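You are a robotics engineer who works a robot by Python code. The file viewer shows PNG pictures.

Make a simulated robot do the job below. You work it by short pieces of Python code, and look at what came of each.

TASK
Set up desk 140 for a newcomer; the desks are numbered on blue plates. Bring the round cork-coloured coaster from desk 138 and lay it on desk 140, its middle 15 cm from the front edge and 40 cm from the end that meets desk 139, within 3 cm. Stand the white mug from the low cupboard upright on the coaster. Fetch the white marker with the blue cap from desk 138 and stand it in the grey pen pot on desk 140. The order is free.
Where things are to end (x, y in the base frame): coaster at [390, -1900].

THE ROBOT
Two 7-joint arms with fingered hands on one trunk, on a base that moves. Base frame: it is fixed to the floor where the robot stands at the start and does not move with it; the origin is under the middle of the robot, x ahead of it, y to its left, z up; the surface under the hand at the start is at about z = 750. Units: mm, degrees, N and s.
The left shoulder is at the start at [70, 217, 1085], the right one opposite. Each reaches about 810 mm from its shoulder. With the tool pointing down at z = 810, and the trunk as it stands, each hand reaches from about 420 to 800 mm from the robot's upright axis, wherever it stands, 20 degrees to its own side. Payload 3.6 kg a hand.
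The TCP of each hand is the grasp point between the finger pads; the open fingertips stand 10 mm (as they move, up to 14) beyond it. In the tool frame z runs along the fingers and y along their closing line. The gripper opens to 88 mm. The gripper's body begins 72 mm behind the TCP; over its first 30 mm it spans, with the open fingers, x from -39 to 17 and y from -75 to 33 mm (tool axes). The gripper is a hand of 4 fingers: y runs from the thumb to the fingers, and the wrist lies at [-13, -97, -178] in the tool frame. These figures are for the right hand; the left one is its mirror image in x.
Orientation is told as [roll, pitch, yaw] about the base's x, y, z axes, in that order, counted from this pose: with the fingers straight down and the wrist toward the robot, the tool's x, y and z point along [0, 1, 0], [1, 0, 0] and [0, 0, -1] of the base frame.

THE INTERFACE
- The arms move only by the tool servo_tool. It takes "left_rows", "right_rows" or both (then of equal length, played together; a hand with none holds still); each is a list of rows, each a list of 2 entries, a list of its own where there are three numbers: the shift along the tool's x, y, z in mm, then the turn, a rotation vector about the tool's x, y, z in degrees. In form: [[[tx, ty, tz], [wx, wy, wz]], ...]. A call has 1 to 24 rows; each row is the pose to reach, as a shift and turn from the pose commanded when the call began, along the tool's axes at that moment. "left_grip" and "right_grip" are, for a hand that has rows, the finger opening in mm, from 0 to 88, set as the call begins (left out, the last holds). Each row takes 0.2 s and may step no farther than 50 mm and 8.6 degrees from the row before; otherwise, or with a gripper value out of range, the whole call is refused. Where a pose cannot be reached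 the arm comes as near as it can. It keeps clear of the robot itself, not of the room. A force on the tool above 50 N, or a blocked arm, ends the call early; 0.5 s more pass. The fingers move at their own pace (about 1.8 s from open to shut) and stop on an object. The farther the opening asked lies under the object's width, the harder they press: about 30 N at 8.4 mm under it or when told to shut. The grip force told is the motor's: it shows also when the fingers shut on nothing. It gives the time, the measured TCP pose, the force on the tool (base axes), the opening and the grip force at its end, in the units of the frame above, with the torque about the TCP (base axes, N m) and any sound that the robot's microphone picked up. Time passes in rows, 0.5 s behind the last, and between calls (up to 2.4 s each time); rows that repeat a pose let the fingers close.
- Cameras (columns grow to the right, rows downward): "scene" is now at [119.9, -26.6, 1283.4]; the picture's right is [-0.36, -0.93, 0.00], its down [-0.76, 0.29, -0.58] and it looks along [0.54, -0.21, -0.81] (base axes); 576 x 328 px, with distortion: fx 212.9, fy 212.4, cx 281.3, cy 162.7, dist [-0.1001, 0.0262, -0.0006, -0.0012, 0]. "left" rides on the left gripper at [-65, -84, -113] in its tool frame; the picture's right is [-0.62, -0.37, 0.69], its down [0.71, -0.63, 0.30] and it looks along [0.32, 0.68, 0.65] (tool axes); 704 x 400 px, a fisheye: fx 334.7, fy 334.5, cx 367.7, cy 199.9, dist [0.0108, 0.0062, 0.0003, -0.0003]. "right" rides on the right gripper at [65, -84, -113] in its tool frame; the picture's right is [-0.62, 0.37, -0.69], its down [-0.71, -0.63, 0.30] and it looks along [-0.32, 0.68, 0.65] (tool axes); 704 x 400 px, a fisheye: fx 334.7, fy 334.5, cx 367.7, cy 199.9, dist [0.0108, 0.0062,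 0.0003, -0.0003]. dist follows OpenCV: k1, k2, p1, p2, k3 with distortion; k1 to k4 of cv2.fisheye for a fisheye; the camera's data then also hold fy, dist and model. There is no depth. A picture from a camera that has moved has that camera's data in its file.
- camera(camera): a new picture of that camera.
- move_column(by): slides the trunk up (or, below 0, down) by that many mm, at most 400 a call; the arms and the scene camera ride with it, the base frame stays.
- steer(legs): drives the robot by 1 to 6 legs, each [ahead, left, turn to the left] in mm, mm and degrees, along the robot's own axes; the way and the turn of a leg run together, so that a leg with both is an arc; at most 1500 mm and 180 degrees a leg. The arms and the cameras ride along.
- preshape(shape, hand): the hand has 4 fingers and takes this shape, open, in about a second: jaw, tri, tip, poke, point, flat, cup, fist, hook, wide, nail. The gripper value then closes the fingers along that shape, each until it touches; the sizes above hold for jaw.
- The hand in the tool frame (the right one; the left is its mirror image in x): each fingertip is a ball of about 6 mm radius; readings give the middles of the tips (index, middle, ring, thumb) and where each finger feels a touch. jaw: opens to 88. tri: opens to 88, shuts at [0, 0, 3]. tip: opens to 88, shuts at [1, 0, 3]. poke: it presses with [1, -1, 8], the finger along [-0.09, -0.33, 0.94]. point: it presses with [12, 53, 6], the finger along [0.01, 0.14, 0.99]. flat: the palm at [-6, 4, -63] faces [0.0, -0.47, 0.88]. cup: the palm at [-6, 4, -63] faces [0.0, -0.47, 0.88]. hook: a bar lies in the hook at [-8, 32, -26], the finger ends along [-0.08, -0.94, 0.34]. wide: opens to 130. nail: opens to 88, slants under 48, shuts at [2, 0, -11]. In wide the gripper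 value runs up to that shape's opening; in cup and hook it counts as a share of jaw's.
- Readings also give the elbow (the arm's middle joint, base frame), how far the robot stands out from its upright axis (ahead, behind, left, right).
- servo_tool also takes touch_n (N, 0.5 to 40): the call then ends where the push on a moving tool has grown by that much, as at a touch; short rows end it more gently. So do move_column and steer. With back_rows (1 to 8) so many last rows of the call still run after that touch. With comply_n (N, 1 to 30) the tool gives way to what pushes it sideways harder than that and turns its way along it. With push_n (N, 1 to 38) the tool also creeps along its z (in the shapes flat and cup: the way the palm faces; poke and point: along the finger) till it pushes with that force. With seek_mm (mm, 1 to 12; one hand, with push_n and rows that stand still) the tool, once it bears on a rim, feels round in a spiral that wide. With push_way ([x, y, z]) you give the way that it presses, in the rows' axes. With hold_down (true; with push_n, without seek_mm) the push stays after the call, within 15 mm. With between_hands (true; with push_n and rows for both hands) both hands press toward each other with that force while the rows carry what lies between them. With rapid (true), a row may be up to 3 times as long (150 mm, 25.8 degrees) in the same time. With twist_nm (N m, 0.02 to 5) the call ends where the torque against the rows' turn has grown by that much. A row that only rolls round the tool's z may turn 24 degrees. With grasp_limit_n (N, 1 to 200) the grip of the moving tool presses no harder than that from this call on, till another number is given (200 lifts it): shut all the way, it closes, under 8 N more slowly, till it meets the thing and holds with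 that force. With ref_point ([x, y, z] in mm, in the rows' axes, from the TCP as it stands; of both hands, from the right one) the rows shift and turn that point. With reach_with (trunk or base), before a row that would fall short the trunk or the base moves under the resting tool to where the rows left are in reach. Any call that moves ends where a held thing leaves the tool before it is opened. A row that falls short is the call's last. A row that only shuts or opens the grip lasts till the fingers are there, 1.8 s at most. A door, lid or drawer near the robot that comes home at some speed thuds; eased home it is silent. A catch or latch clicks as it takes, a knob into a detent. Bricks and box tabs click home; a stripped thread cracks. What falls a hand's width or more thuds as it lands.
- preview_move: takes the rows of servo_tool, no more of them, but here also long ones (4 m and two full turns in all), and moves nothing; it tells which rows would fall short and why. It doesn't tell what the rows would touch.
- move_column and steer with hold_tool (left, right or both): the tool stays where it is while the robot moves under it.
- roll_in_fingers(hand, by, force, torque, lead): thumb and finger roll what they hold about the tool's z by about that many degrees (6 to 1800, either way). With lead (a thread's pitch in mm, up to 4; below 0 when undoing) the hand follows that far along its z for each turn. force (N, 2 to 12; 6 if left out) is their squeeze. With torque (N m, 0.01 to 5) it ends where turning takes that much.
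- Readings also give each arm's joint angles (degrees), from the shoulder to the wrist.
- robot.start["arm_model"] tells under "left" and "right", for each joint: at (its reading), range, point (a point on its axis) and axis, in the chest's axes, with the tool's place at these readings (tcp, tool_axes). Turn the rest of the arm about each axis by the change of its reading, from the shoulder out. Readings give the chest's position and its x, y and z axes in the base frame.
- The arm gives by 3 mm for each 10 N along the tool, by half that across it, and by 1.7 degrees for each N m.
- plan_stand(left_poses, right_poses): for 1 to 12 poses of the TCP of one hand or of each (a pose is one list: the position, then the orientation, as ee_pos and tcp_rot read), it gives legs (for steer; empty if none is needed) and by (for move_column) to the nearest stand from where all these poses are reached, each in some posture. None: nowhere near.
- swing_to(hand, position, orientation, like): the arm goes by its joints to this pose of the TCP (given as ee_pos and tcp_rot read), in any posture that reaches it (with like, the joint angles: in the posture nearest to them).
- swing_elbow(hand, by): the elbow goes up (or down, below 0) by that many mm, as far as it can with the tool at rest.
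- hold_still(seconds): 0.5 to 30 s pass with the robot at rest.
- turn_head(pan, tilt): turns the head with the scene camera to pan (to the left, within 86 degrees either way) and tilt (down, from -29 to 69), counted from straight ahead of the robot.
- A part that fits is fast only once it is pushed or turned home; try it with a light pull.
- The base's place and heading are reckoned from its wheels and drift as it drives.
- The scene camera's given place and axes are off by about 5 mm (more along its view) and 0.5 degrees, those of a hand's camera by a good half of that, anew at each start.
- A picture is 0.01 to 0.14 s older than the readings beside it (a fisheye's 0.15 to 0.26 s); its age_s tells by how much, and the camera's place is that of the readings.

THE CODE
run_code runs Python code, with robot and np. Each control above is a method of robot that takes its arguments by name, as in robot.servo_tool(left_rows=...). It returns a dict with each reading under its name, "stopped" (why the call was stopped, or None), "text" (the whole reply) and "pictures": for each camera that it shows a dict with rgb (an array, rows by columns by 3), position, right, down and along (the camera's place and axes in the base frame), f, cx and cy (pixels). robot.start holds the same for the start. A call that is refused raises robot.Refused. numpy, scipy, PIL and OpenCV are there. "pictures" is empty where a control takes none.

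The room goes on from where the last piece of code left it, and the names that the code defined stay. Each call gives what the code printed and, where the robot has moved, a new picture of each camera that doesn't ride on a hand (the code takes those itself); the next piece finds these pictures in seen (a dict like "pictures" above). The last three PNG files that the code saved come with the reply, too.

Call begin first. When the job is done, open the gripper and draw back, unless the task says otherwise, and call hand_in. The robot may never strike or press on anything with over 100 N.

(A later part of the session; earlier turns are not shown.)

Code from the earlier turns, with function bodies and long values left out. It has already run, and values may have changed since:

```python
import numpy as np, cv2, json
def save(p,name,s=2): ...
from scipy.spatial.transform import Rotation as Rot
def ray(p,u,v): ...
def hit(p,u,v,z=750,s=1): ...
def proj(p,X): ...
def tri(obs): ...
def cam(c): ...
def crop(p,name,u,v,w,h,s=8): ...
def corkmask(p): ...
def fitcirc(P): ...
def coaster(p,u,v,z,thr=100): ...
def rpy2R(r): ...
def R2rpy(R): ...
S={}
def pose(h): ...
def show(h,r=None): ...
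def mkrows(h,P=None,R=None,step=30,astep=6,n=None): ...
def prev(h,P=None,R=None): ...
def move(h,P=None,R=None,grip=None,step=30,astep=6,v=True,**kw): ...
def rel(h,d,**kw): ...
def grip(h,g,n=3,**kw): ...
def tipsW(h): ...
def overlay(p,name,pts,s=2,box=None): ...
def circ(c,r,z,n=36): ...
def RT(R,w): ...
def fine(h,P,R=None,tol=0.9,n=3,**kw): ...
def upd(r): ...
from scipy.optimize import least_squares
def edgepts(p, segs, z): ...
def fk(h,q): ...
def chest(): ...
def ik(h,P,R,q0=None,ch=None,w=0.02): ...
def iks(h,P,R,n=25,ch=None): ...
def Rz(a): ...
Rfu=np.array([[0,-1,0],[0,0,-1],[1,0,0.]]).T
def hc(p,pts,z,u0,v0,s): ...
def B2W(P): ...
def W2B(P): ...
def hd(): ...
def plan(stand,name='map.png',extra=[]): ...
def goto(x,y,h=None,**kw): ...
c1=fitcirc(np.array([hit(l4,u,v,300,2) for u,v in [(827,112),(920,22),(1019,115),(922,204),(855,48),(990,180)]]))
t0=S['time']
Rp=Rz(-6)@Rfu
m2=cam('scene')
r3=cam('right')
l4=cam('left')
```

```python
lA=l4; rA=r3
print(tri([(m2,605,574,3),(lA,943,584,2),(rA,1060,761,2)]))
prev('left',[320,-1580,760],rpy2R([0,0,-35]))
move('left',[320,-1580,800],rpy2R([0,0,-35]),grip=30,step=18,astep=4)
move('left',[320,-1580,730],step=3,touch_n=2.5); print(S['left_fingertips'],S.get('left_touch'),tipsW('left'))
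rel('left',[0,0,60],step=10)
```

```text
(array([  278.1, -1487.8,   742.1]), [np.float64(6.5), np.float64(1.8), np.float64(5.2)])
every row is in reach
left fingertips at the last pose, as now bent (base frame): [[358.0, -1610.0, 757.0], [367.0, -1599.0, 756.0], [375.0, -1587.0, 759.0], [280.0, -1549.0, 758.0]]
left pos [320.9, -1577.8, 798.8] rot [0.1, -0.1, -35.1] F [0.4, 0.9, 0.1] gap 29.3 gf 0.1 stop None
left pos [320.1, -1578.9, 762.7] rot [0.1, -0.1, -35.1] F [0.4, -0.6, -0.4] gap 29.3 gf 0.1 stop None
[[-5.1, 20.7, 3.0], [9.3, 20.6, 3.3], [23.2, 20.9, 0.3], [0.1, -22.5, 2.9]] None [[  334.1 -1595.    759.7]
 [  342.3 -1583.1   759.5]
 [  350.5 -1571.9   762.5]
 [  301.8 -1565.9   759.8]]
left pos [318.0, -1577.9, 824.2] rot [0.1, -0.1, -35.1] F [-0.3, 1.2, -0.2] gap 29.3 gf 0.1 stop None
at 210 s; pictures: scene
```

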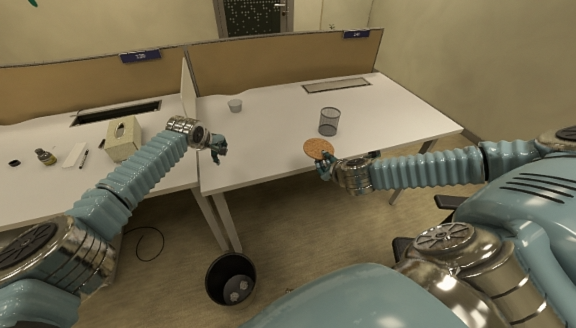

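```python
r=upd(robot.move_column(by=-80,hold_tool='both')); print(S['stopped'],S['chest position'],S['right_elbow']); show('right'); show('left')
move('left',[312,-1572,775],step=15)
r=move('left',[312,-1572,735],step=2,touch_n=2.5); print(S['left_fingertips'],S.get('left_touch'),tipsW('left')); print(r['text'].split('\n')[-1])
rel('left',[0,0,60],step=10)
```

```text
None [-337.7, -1528.3, 1009.1] [-249.4, -2009.9, 1077.4]
right pos [170.6, -1870.2, 851.9] rot [62.1, 89.9, -123.5] F [0.3, 0.3, -0.5] gap 1.2 gf 13.7 stop None
left pos [319.1, -1578.4, 824.3] rot [0.1, -0.1, -35.1] F [0.2, 0.5, 0.3] gap 29.3 gf 0.1 stop None
left pos [312.1, -1572.6, 774.8] rot [0.1, -0.1, -35.1] F [0.0, -0.3, -0.5] gap 29.3 gf 0.0 stop None
left pos [311.4, -1570.9, 753.0] rot [0.1, 0.0, -35.1] F [-0.4, 0.7, 0.5] gap 29.5 gf 0.1 stop stopped in row 13 (left hand): the force on the tool changed by as much as was asked; the commanded pose now lies on the row's line, as far along as the tool got
[[-5.1, 20.7, 3.0], [9.3, 20.6, 3.3], [23.2, 20.9, 0.3], [0.1, -22.5, 2.9]] None [[  325.4 -1587.    750. ]
 [  333.6 -1575.1   749.7]
 [  341.8 -1563.9   752.7]
 [  293.1 -1557.9   750.1]]
stopped in row 13 (left hand): the force on the tool changed by as much as was asked; the commanded pose now lies on the row's line, as far along as the tool got
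left pos [311.9, -1571.2, 813.2] rot [0.1, -0.1, -35.1] F [0.0, -0.1, 0.7] gap 29.5 gf 0.1 stop None
at 218 s; pictures: scene
```

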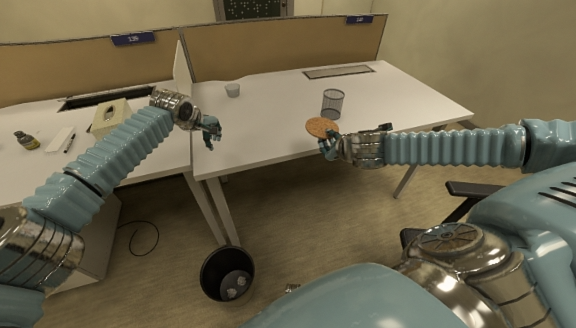

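```python
ZD=743.3
for nm,p,u,v,s in [('s',m2,605,574,3),('l',lA,943,584,2),('r',rA,1060,761,2)]: print(nm,hit(p,u,v,ZD,s))
El=edgepts(lA,[(u-6,v,u+2,v) for u,v in [(491,40),(490,100),(486,160),(480,220),(474,275)]],ZD); print(El)
Er=edgepts(rA,[(u-4,v+4,u+4,v-4) for u,v in [(220,10),(265,63),(310,117),(355,170),(490,335)]],ZD); print(Er)
Es=edgepts(m2,[(u,v-3,u,v+1.5) for u,v in [(215,189),(250,180),(290,168),(400,142),(450,131)]],ZD); print(Es)
for E in(El,Er,Es): k=np.polyfit(E[:,1],E[:,0],1); print(np.degrees(np.arctan(k[0])),np.polyval(k,-1487),np.polyval(k,-1885))
print('end',hit(lA,710,550,ZD,2),hit(rA,805,765,ZD,2),hit(m2,595,440,ZD,3))
# coaster in hand
def fitdisc(p,pix,s,x0,n0):
    D=np.array([ray(p,(u+.5)/s-.5,(v+.5)/s-.5) for u,v in pix]); o=np.array(p['position'])
    def f(x):
        n=Rot.from_rotvec([x[3],x[4],0]).apply(n0); t=((x[:3]-o)@n)/(D@n); Q=o+D*t[:,None]
        return np.linalg.norm(Q-x[:3],axis=1)-50
    s_=least_squares(f,np.r_[x0,0,0]); return s_.x[:3],Rot.from_rotvec([s_.x[3],s_.x[4],0]).apply(n0),np.abs(s_.fun).max()
pix=[(480,470),(490,428),(520,402),(570,393),(630,405),(690,437),(745,482),(495,525),(535,580),(600,632),(660,659),(720,668),(770,658),(798,635)]
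cc,nn,e=fitdisc(rA,pix,2,np.array([200,-1873,857.]),np.array([0,0,1.])); print(cc,nn*100,e,'rel',Rp.T@(cc-[170,-1869.9,850.8]))
```

```text
s [  285.4 -1489.4   743.3]
l [  276.3 -1486.3   743.3]
r [  268.9 -1497.9   743.3]
[[  237.1 -1853.1   743.3]
 [  248.9 -1739.4   743.3]
 [  259.  -1649.3   743.3]
 [  267.8 -1571.7   743.3]
 [  274.6 -1505.9   743.3]]
[[  210.  -2042.7   743.3]
 [  216.  -1986.6   743.3]
 [  221.7 -1933.3   743.3]
 [  227.7 -1879.6   743.3]
 [  253.3 -1638.8   743.3]]
[[  277.3 -1533.7   743.3]
 [  264.3 -1652.2   743.3]
 [  255.1 -1799.7   743.3]
 [  200.2 -2290.    743.3]
 [  166.3 -2590.5   743.3]]
6.208328637669782 276.7266097288284 233.4314356883003
6.113786344438461 269.5771049703637 226.94631325113144
6.002571765739936 283.7897818661037 241.94023425700485
end [  475.6 -1506.6   743.3] [  512.4 -1513.5   743.3] [  523.7 -1513.6   743.3]
[  205.4 -1870.7   849.1] [-8.9 -8.7 99.2] 0.4849293467130096 rel [-2.9  1.7 35.3]
at 218 s; pictures: none, as the robot has not moved
```

```python
nrm=Rz(-6.1)@np.array([1.,0,0]); lft=Rz(-6.1)@np.array([0,1.,0]); K=np.array([276.5,-1486.5,ZD]); T=K+150*nrm-400*lft
def dk(P): d=np.array(P)-K; return np.array([d@nrm,-d@lft,d[2]])
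def kd(a,b,z=0): return K+a*nrm-b*lft+[0,0,z]
prev('left',[170,-1590,900],rpy2R([0,0,-75]))
move('left',[170,-1590,900],rpy2R([0,0,-75]),step=18,astep=4); print(S['left_joint angles'],S['left_elbow'])
Rl=Rot.from_rotvec(np.radians(3)*lft-np.radians(3)*nrm).as_matrix()@Rz(-6.1)@Rfu
fine('right',kd(-17,400,35),Rl,step=10)
l4=cam('left'); save(l4,'l1.png'); r3=cam('right'); save(r3,'r1.png')
```

```text
every row is in reach
left fingertips at the last pose, as now bent (base frame): [[171.0, -1612.0, 897.0], [185.0, -1608.0, 897.0], [198.0, -1605.0, 900.0], [165.0, -1569.0, 897.0]]
left pos [169.1, -1588.9, 899.6] rot [0.0, -0.1, -75.0] F [0.5, -0.1, 0.7] gap 29.5 gf 0.1 stop None
[85.2, 14.5, -72.2, 83.0, 92.2, -69.9, -14.5] [-20.2, -1234.8, 993.2]
right pos [217.5, -1881.3, 777.0] rot [44.6, 85.8, -141.7] F [-0.6, 0.5, -1.1] gap 0.6 gf 14.2 stop None
at 223 s; pictures: scene, l1.png, r1.png
```

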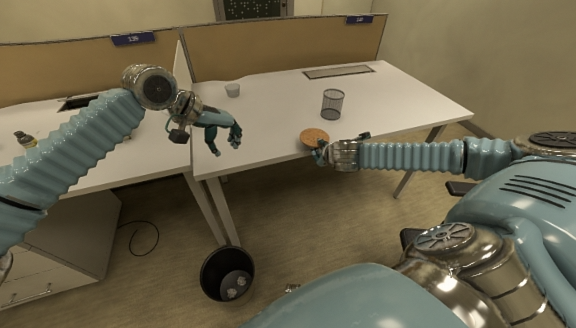

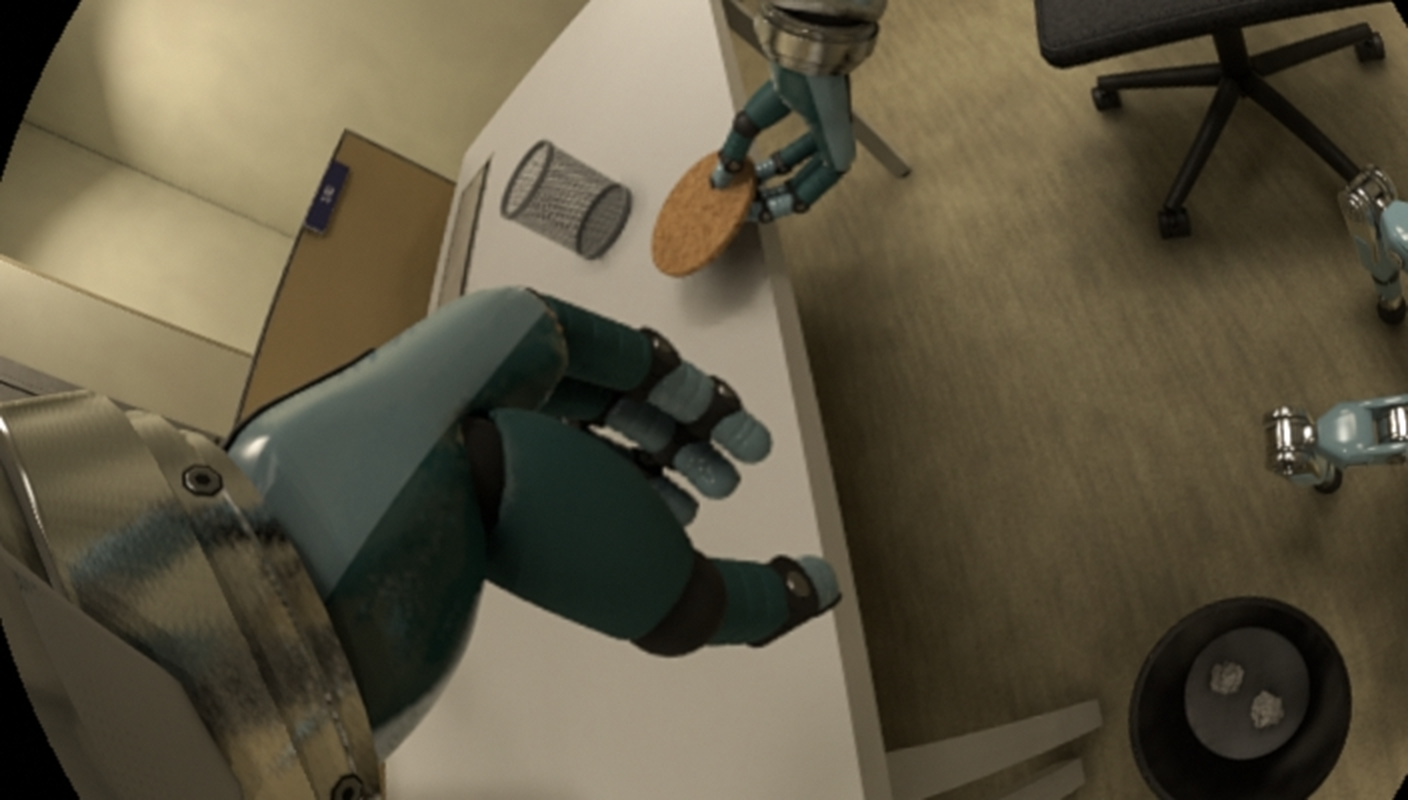

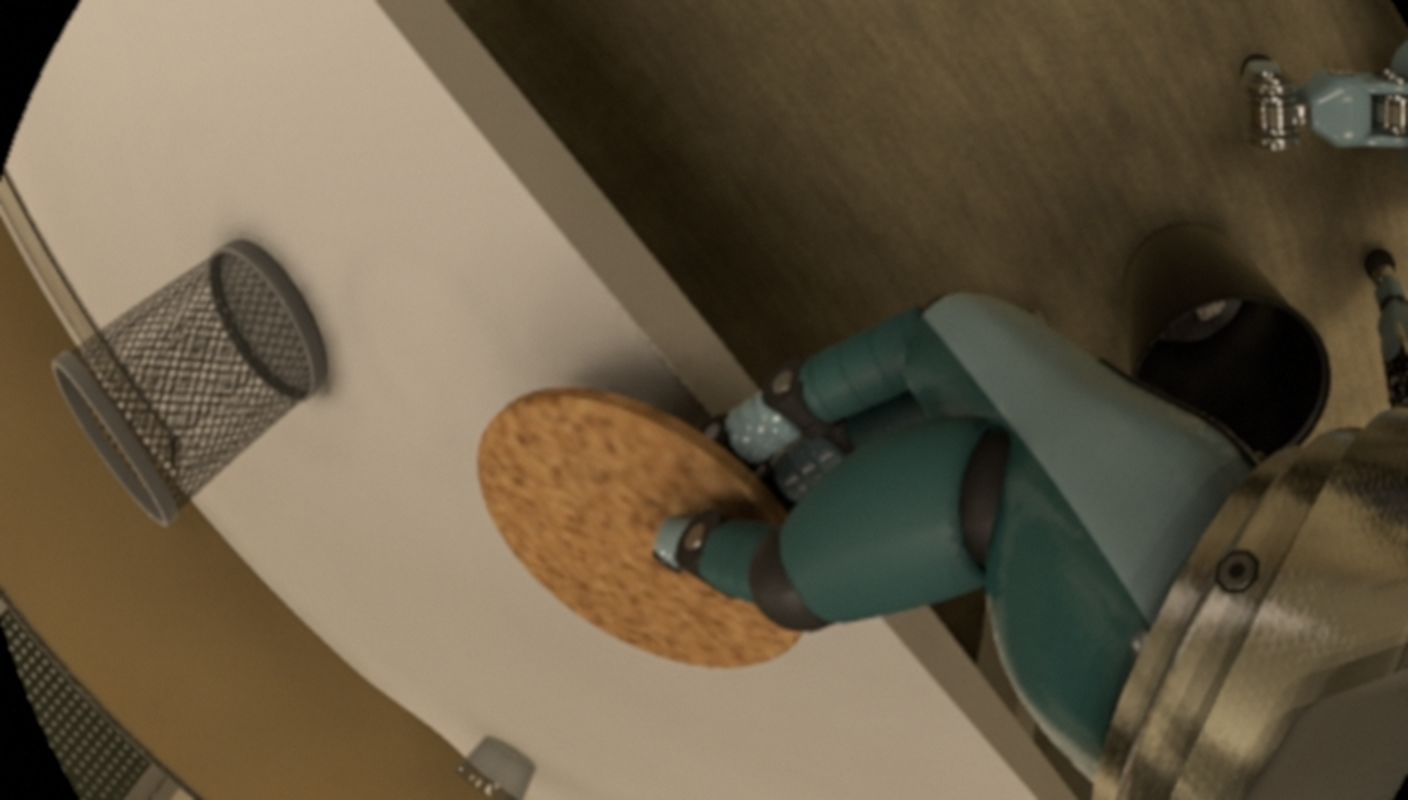

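```python
crop(l4,'c0.png',135,70,60,60,10)
move('right',kd(-15,400,4.5),Rl,step=2,touch_n=2.5); print(dk(S['right_ee_pos']),S['right_fingertips'],S.get('right_touch'))
l4=cam('left'); crop(l4,'l1.png',300,50,160,130,7); r3=cam('right'); crop(r3,'r1.png',200,140,270,260,4)
```

```text
right pos [218.1, -1884.4, 749.0] rot [44.4, 85.7, -141.5] F [0.2, 0.2, 0.1] gap 0.6 gf 14.1 stop None
[-15.8 401.9   5.7] [[8.0, 4.3, 2.6], [-9.4, 4.4, 3.7], [-22.0, 4.8, 0.3], [2.7, -7.9, 1.7]] [[7.4, 2.3, 3.3], [-9.0, 0.8, 3.0], [-22.3, 0.4, 0.0], [0.8, -3.6, 2.9]]
at 227 s; pictures: scene, c0.png, l1.png, r1.png
```

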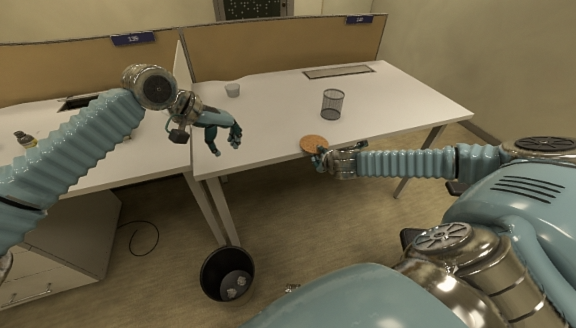

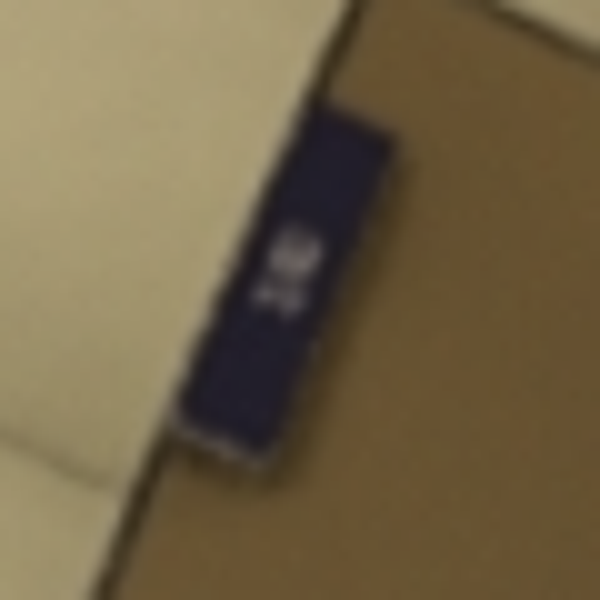

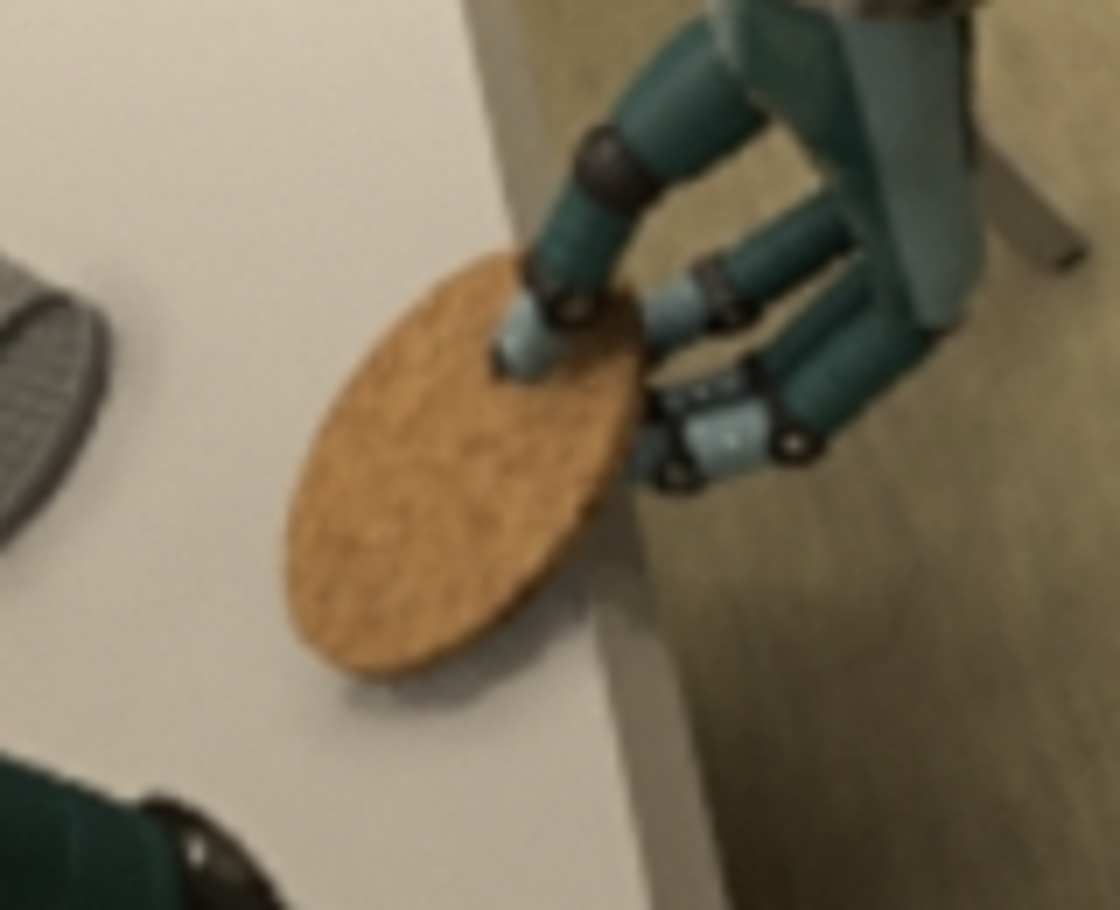

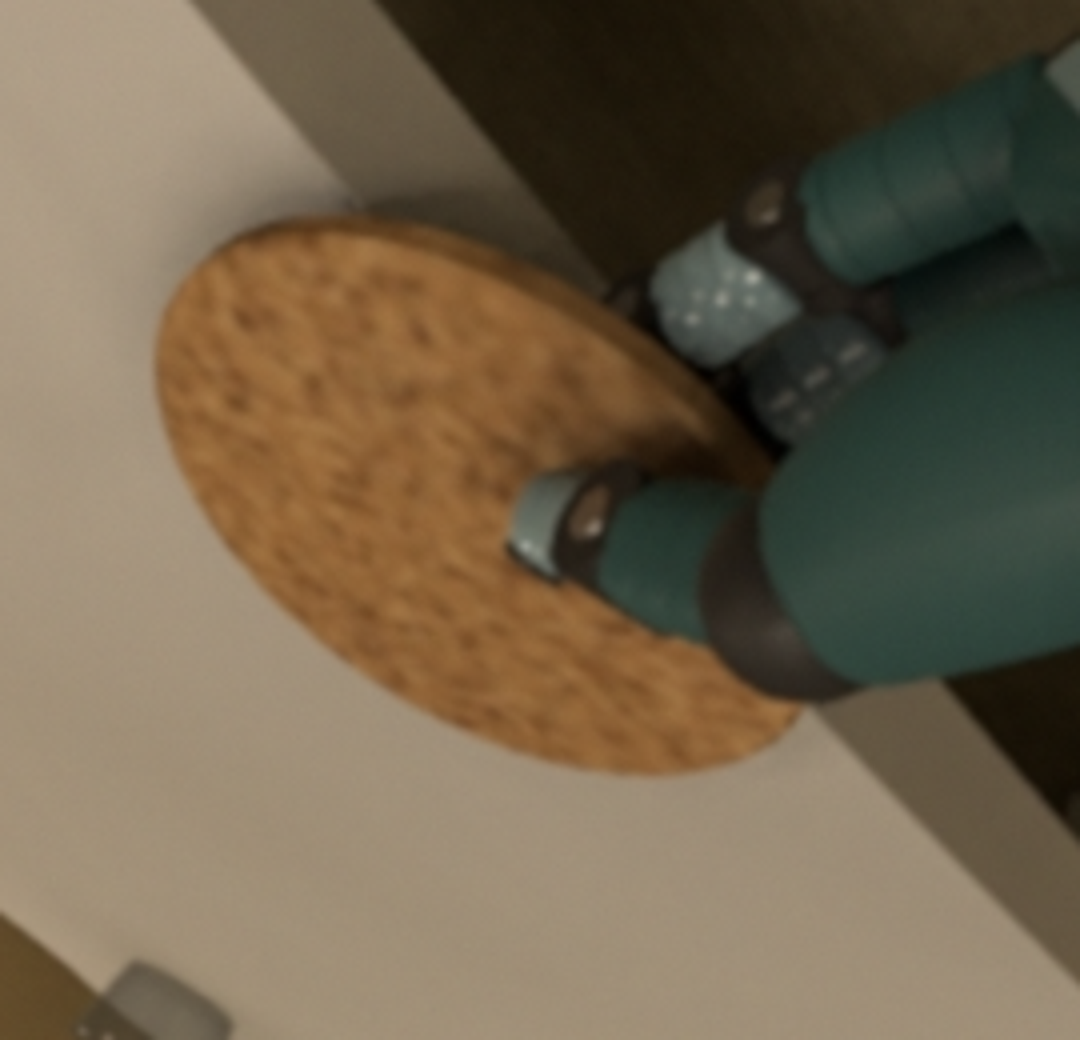

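```python
rel('right',[0,0,-2.5]+nrm*1.5,step=1,touch_n=2.5)
grip('right',10,n=3)
grip('right',30,n=3)
l4=cam('left'); crop(l4,'l0.png',300,50,160,130,7)
rel('right',-nrm*45,step=6)
l4=cam('left'); crop(l4,'l1.png',300,50,160,130,7)
c,rad=coaster(l4,368,118,ZD+5.5); print(dk(np.r_[c,ZD]),rad)
# candidates for pushing
for th in (45,55,65):
    Rq=Rot.from_rotvec(np.radians(th)*lft).as_matrix()@Rz(-6.1)@Rfu
    print(th); prev('right',kd(110,400,25),Rq); prev('right',kd(-30,400,25),Rq)
```

```text
right pos [220.4, -1883.8, 745.8] rot [44.0, 85.8, -141.9] F [-1.3, 0.4, -0.5] gap 0.6 gf 14.2 stop None
right pos [220.8, -1883.9, 746.0] rot [44.2, 85.8, -141.6] F [-0.6, -0.6, -0.6] gap 9.9 gf 0.1 stop None
[[7.0, 9.8, 2.7], [-8.6, 8.6, 3.1], [-22.3, 10.2, 0.0], [0.8, -11.0, 1.3]]
right pos [220.5, -1883.4, 746.7] rot [44.4, 85.7, -141.4] F [-0.6, -0.3, 0.4] gap 31.1 gf 0.1 stop None
[[5.4, 21.6, 2.8], [-9.2, 21.5, 3.3], [-22.6, 21.1, -0.1], [0.5, -22.5, 2.0]]
right pos [175.1, -1878.2, 745.0] rot [44.7, 85.8, -141.0] F [0.0, -0.1, -0.6] gap 31.1 gf 0.0 stop None
[ 11.7 396.1   0. ] 51.09931466464197
45
every row is in reach
right fingertips at the last pose, as now bent (base frame): [[331.0, -1900.0, 752.0], [332.0, -1886.0, 752.0], [331.0, -1872.0, 754.0], [361.0, -1898.0, 783.0]]
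every row is in reach
right fingertips at the last pose, as now bent (base frame): [[191.0, -1885.0, 752.0], [193.0, -1871.0, 752.0], [192.0, -1857.0, 754.0], [221.0, -1883.0, 783.0]]
55
every row is in reach
right fingertips at the last pose, as now bent (base frame): [[328.0, -1900.0, 754.0], [329.0, -1886.0, 754.0], [329.0, -1872.0, 757.0], [363.0, -1899.0, 780.0]]
every row is in reach
right fingertips at the last pose, as now bent (base frame): [[189.0, -1885.0, 754.0], [190.0, -1871.0, 754.0], [190.0, -1857.0, 757.0], [224.0, -1883.0, 780.0]]
65
right hand would fall short: row 8 (row 8: joint 7 at its end (1 is at the shoulder); short by 15.0 mm and 5.0 degrees; no clear posture reaches the last pose from here; it does with the base 100.0 mm ahead and 0.0 to the left; it does with the tool turned by [-3.0, -30.0, 0.0] degrees about the base axes; with reach_with the robot looks for a place from which the rows are in reach)
right fingertips at the last pose, as now bent (base frame): [[326.0, -1900.0, 757.0], [327.0, -1886.0, 757.0], [327.0, -1872.0, 760.0], [364.0, -1899.0, 776.0]]
every row is in reach
right fingertips at the last pose, as now bent (base frame): [[186.0, -1884.0, 757.0], [188.0, -1870.0, 757.0], [188.0, -1856.0, 760.0], [225.0, -1884.0, 776.0]]
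at 233 s; pictures: scene, l0.png, l1.png
```

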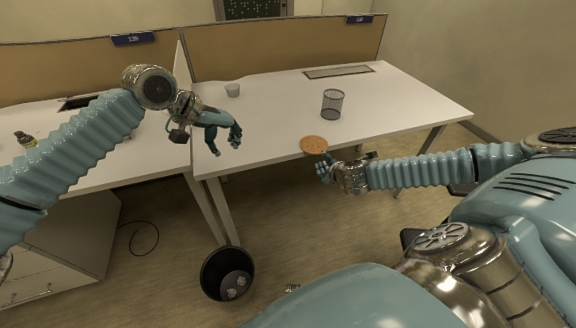

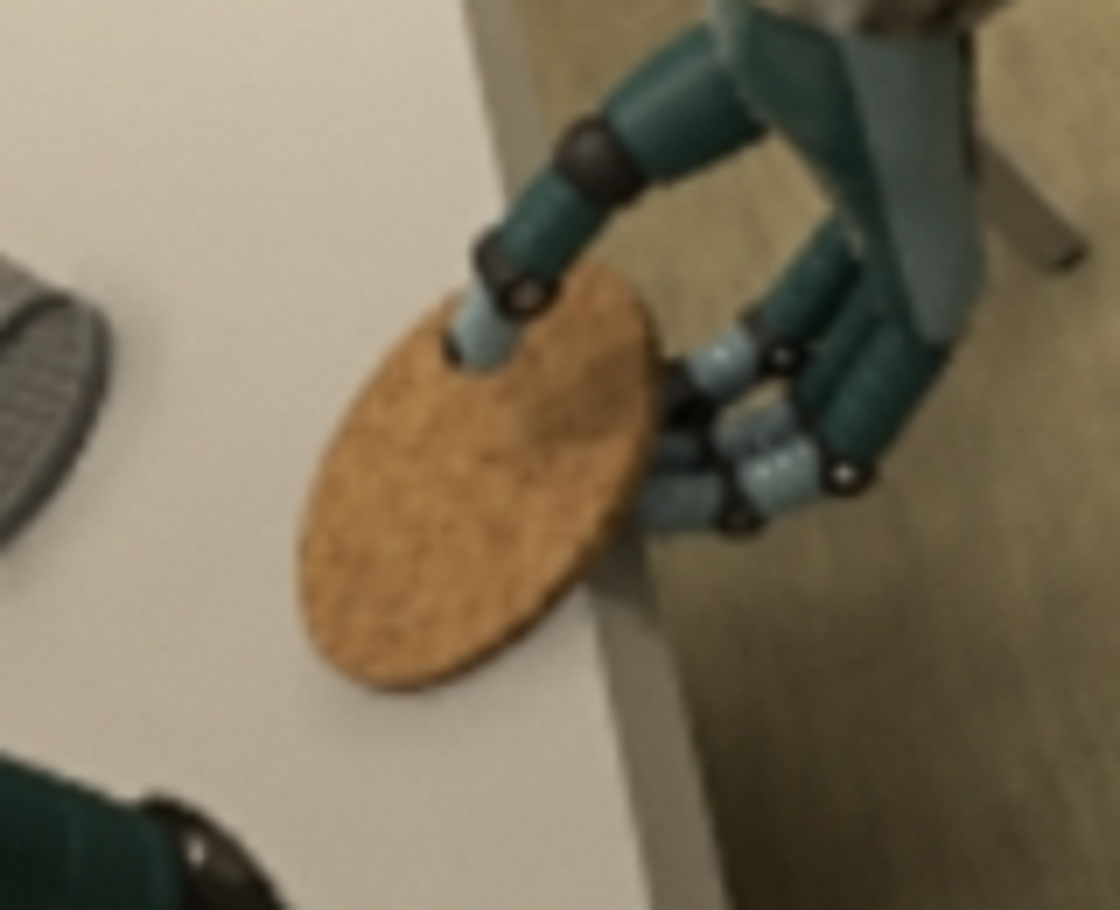

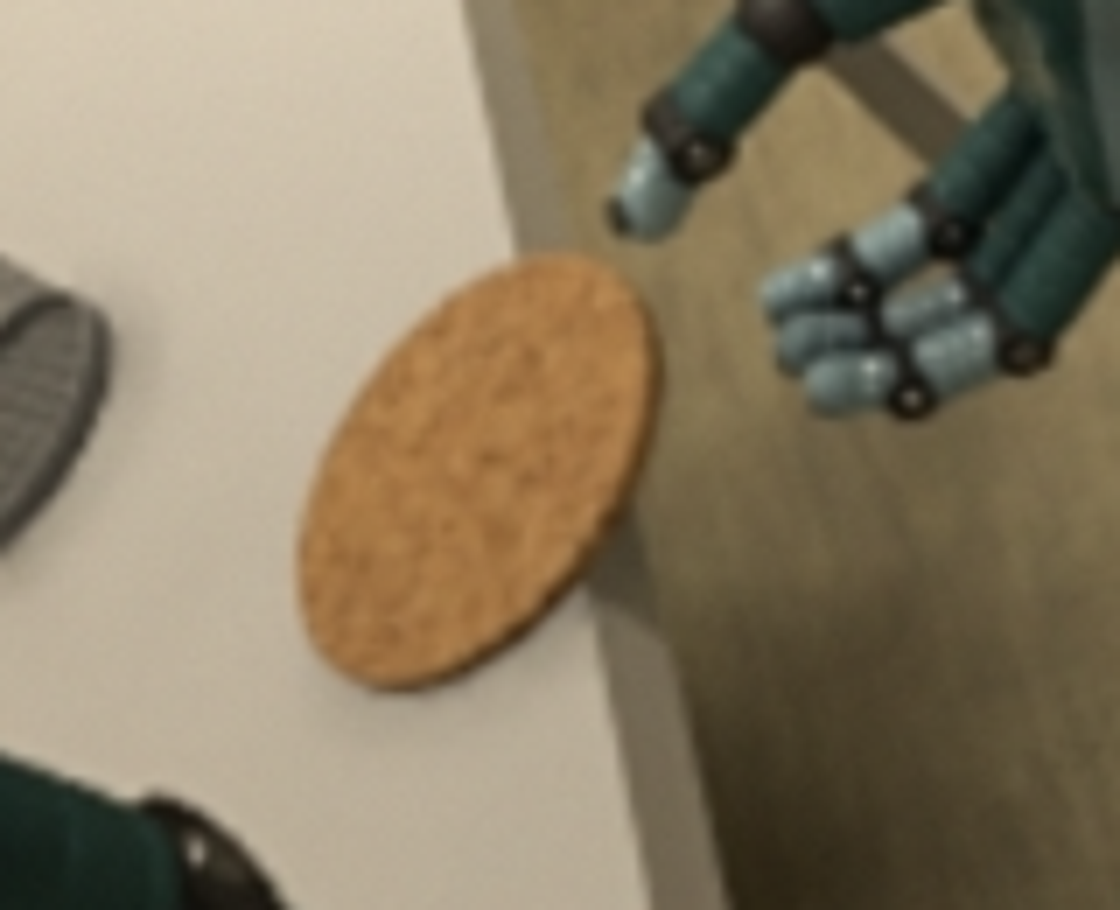

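```python
Rq=Rot.from_rotvec(np.radians(52)*lft).as_matrix()@Rz(-6.1)@Rfu
ft=np.array([-1.9,21.5,3.0])
def tcp_for(Pt,R): return np.array(Pt)-R@ft
rel('right',-nrm*20+[0,0,10],step=10)
move('right',tcp_for(kd(-75,397,6),Rq),Rq,step=10,astep=4)
fine('right',tcp_for(kd(-58,397,2.0),Rq),Rq,step=5)
print([dk(t) for t in tipsW('right')])
l4=cam('left'); crop(l4,'l0.png',300,50,160,130,7)
move('right',tcp_for(kd(-14,397,2.5),Rq),Rq,step=2.5,touch_n=3)
print([dk(t) for t in tipsW('right')])
l4=cam('left'); crop(l4,'l1.png',280,50,160,130,7)
c,rad=coaster(l4,355,122,ZD+5.5); print(dk(np.r_[c,ZD]),rad)
```

```text
right pos [154.7, -1875.1, 756.1] rot [44.7, 85.8, -141.0] F [-0.3, -0.3, -0.1] gap 31.1 gf 0.0 stop None
right pos [175.2, -1876.4, 764.1] rot [0.3, 38.0, 174.2] F [0.2, -0.7, 0.4] gap 31.1 gf 0.0 stop None
right pos [191.8, -1878.7, 761.4] rot [0.4, 38.0, 174.0] F [1.3, -0.1, 0.0] gap 31.1 gf 0.0 stop None
[array([-57.9, 404.4,   2.6]), array([-57.4, 389.8,   2.2]), array([-59.2, 376.4,   5.1]), array([-23.6, 399.5,  30.4])]
right pos [233.8, -1883.1, 762.0] rot [-0.3, 38.2, 173.7] F [0.2, 0.8, -0.9] gap 31.1 gf 0.0 stop None
[array([-15.6, 404.2,   3.1]), array([-15.2, 389.6,   2.8]), array([-17. , 376.2,   5.8]), array([ 18.6, 399.4,  31. ])]
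[ 37.2 393.3   0. ] 48.67031605968401
at 243 s; pictures: scene, l0.png, l1.png
```

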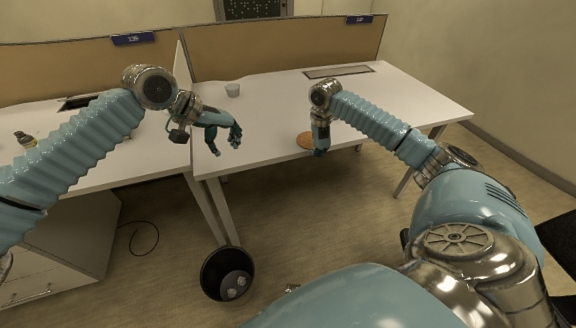

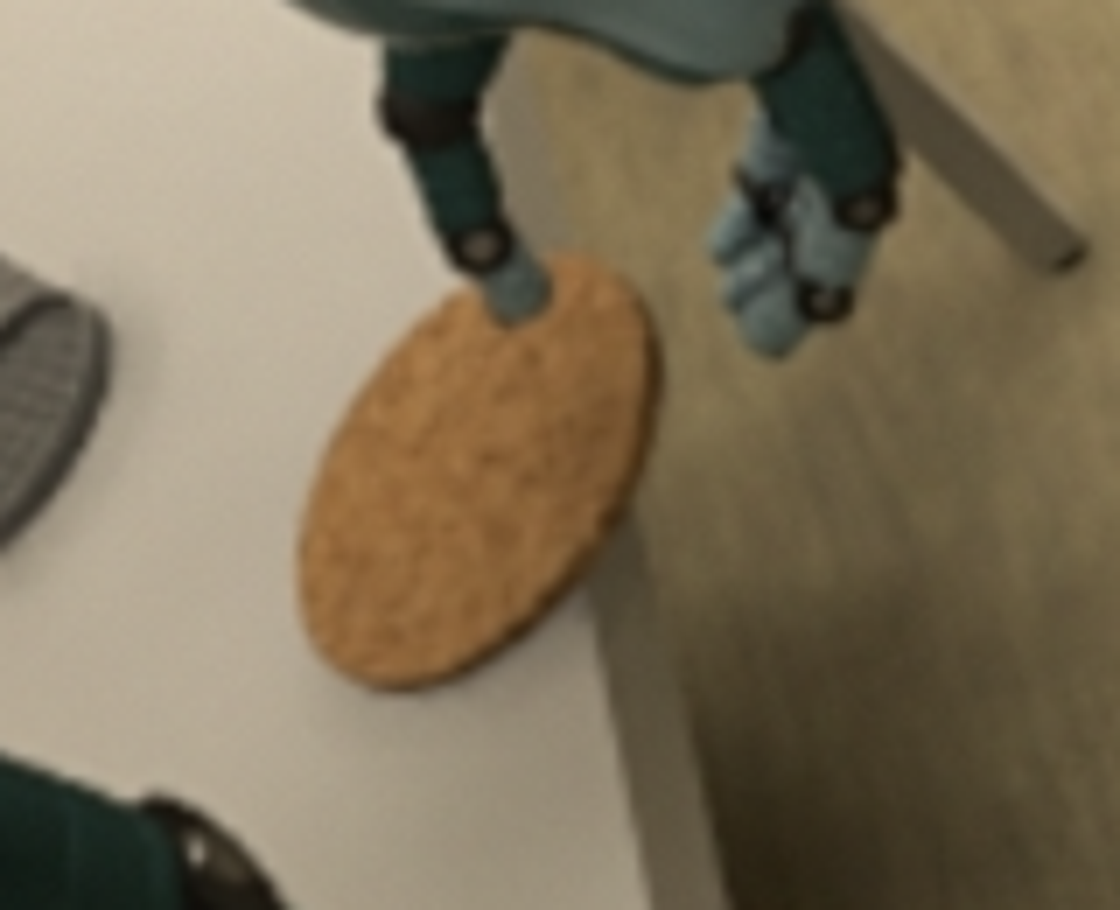

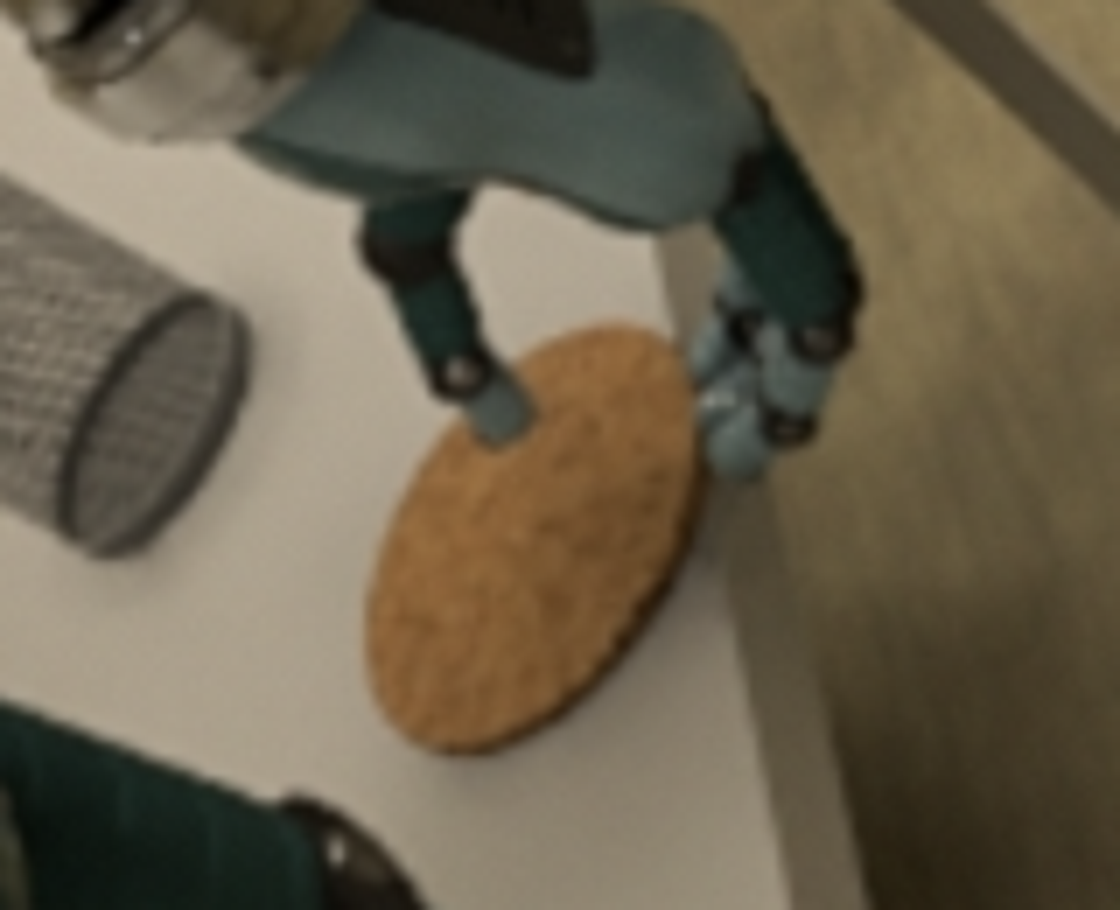

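```python
move('right',tcp_for(kd(-17,397,7.8),Rq),Rq,step=2)
move('right',tcp_for(kd(12,398,7.5),Rq),Rq,step=2.5,touch_n=4)
print([dk(t) for t in tipsW('right')])
if not S['stopped']:
    down=(pose('right')[1].T@[0,0,-1]).tolist()
    p=pose('right')[0]; tgt=tcp_for(kd(80,400,7),Rq); tgt[2]=p[2]
    move('right',tgt,Rq,step=3,push_n=1,push_way=down)
    print([dk(t) for t in tipsW('right')],S.get('right_touch'))
l4=cam('left'); crop(l4,'l1.png',240,50,180,140,6); r3=cam('right'); save(r3,'r1.png')
```

```text
right pos [233.2, -1882.8, 766.2] rot [-0.3, 38.2, 173.7] F [-0.5, 0.1, 0.2] gap 31.1 gf 0.1 stop None
right pos [260.8, -1886.8, 767.8] rot [0.4, 37.9, 174.1] F [-0.1, 0.1, 0.4] gap 31.1 gf 0.0 stop None
[array([ 11.6, 405.2,   9.1]), array([ 12. , 390.6,   8.6]), array([ 10.2, 377.2,  11.5]), array([ 45.9, 400.1,  36.7])]
right pos [327.4, -1895.0, 763.9] rot [-0.2, 37.9, 173.7] F [-1.0, -0.7, 2.0] gap 30.5 gf 0.1 stop None
[array([ 78.7, 406.1,   5.1]), array([ 81.1, 391.7,   5.3]), array([ 77.3, 378.1,   7.8]), array([113. , 401.3,  32.8])] [None, [-9.4, 35.8, -0.3], None, None]
at 252 s; pictures: scene, l1.png, r1.png
```

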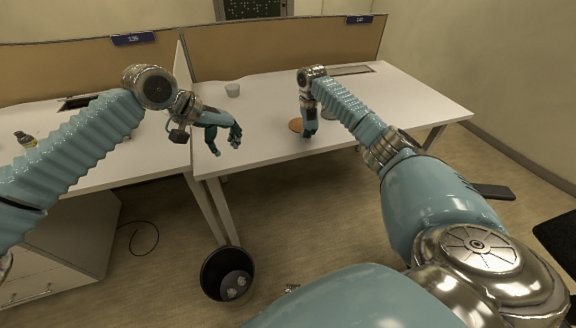

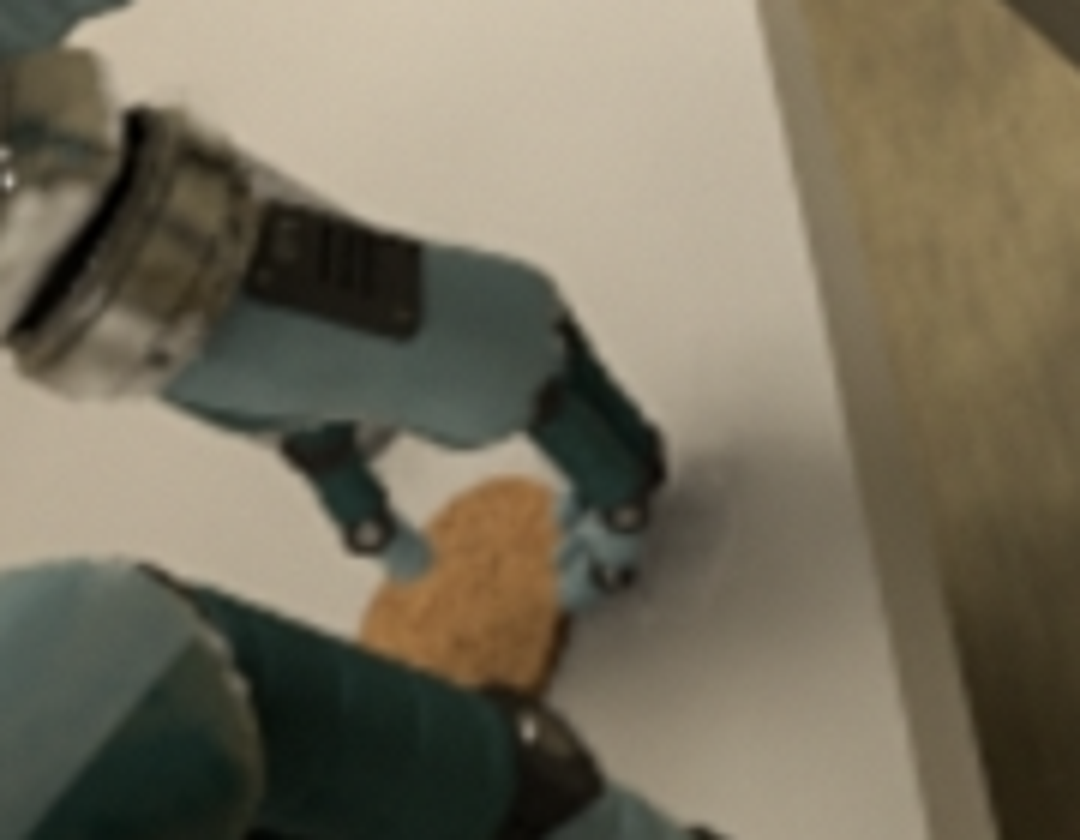

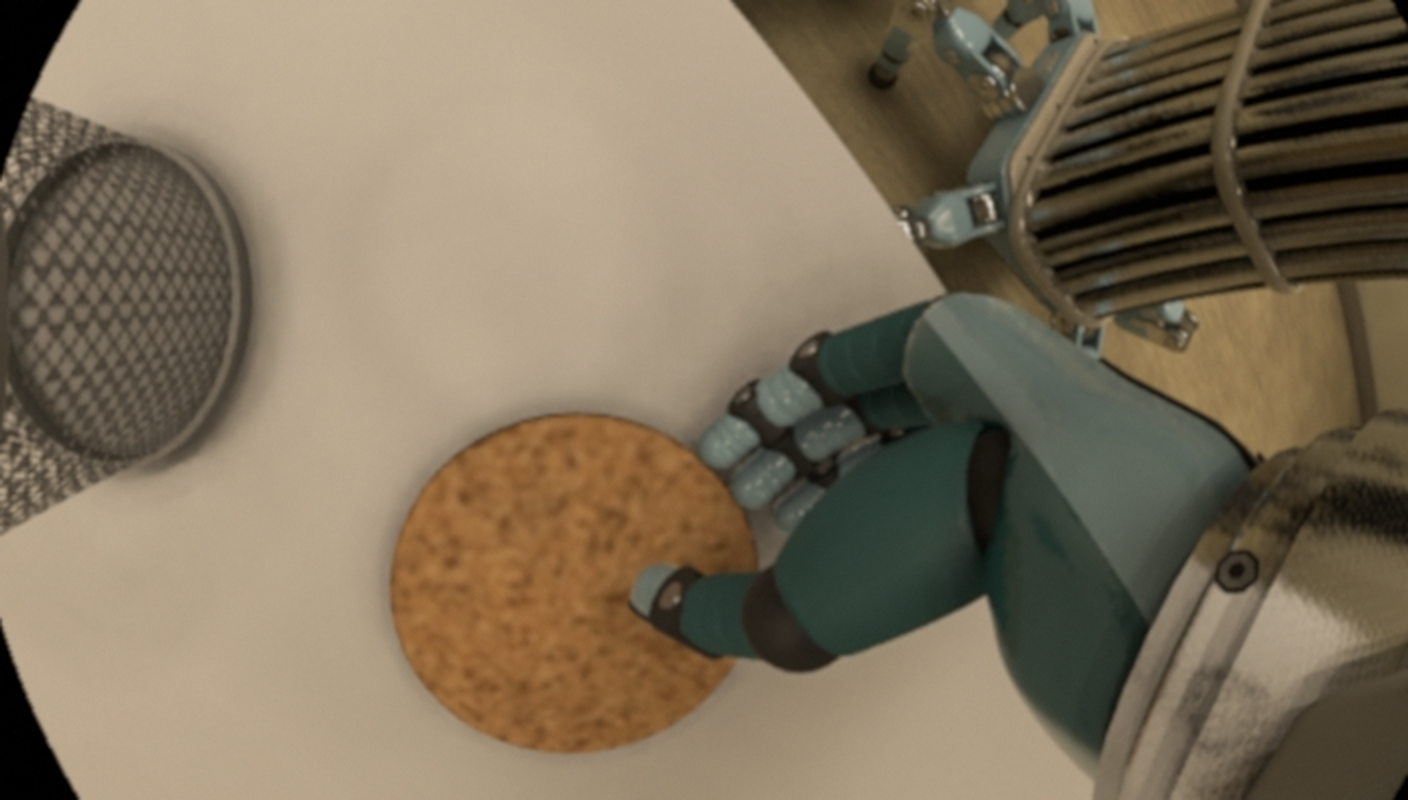

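```python
pix=[(391,590),(420,492),(490,433),(570,412),(650,425),(720,473),(420,675),(490,735),(570,753),(660,730)]
c,rad=fitcirc(np.array([hit(r3,u,v,ZD+4.5,2) for u,v in pix])); print(dk(np.r_[c,ZD]),rad,[dk(hit(r3,u,v,ZD-1,2)) for u,v in [(735,2),(850,150),(945,290)]])
down=(pose('right')[1].T@[0,0,-1]).tolist()
rel('right',nrm*14.5,step=2,push_n=1,push_way=down); print([dk(t) for t in tipsW('right')])
rel('right',-nrm*12+[0,0,6],step=3)
rel('right',-nrm*60+[0,0,70],step=12)
r3=cam('right'); save(r3,'r1.png')
move('right',kd(-80,430,130),Rp,step=15,astep=4)
move('left',[190,-1590,960],rpy2R([0,0,-85]),step=18,astep=4)
l4=cam('left'); save(l4,'l1.png'); m2=cam('scene'); save(m2,'s1.png',3)
```

```text
[132.1 402.7   0. ] 48.359847059419614 [array([ -1.4, 491.4,  -1. ]), array([ -1. , 440.4,  -1. ]), array([ -0.3, 390.9,  -1. ])]
right pos [342.4, -1898.0, 763.6] rot [-0.2, 38.0, 173.7] F [0.3, -0.6, 0.2] gap 30.2 gf 0.0 stop None
[array([ 94. , 407.5,   4.8]), array([ 93.8, 392.6,   5. ]), array([ 92.6, 379.5,   7.5]), array([128.2, 402.7,  32.6])]
right pos [331.3, -1896.9, 769.1] rot [-0.2, 38.0, 173.7] F [0.7, 0.6, -0.3] gap 30.2 gf 0.1 stop None
right pos [270.7, -1888.7, 840.3] rot [-0.3, 38.1, 173.7] F [-0.1, 0.0, -0.2] gap 30.2 gf 0.1 stop None
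right pos [150.7, -1907.9, 875.1] rot [129.6, 89.9, -56.0] F [0.4, 0.1, -0.5] gap 30.2 gf 0.1 stop None
left pos [192.1, -1590.8, 960.5] rot [-0.4, 0.0, -84.9] F [0.3, -0.2, -0.6] gap 29.5 gf 0.0 stop None
at 262 s; pictures: scene, r1.png, l1.png, s1.png
```

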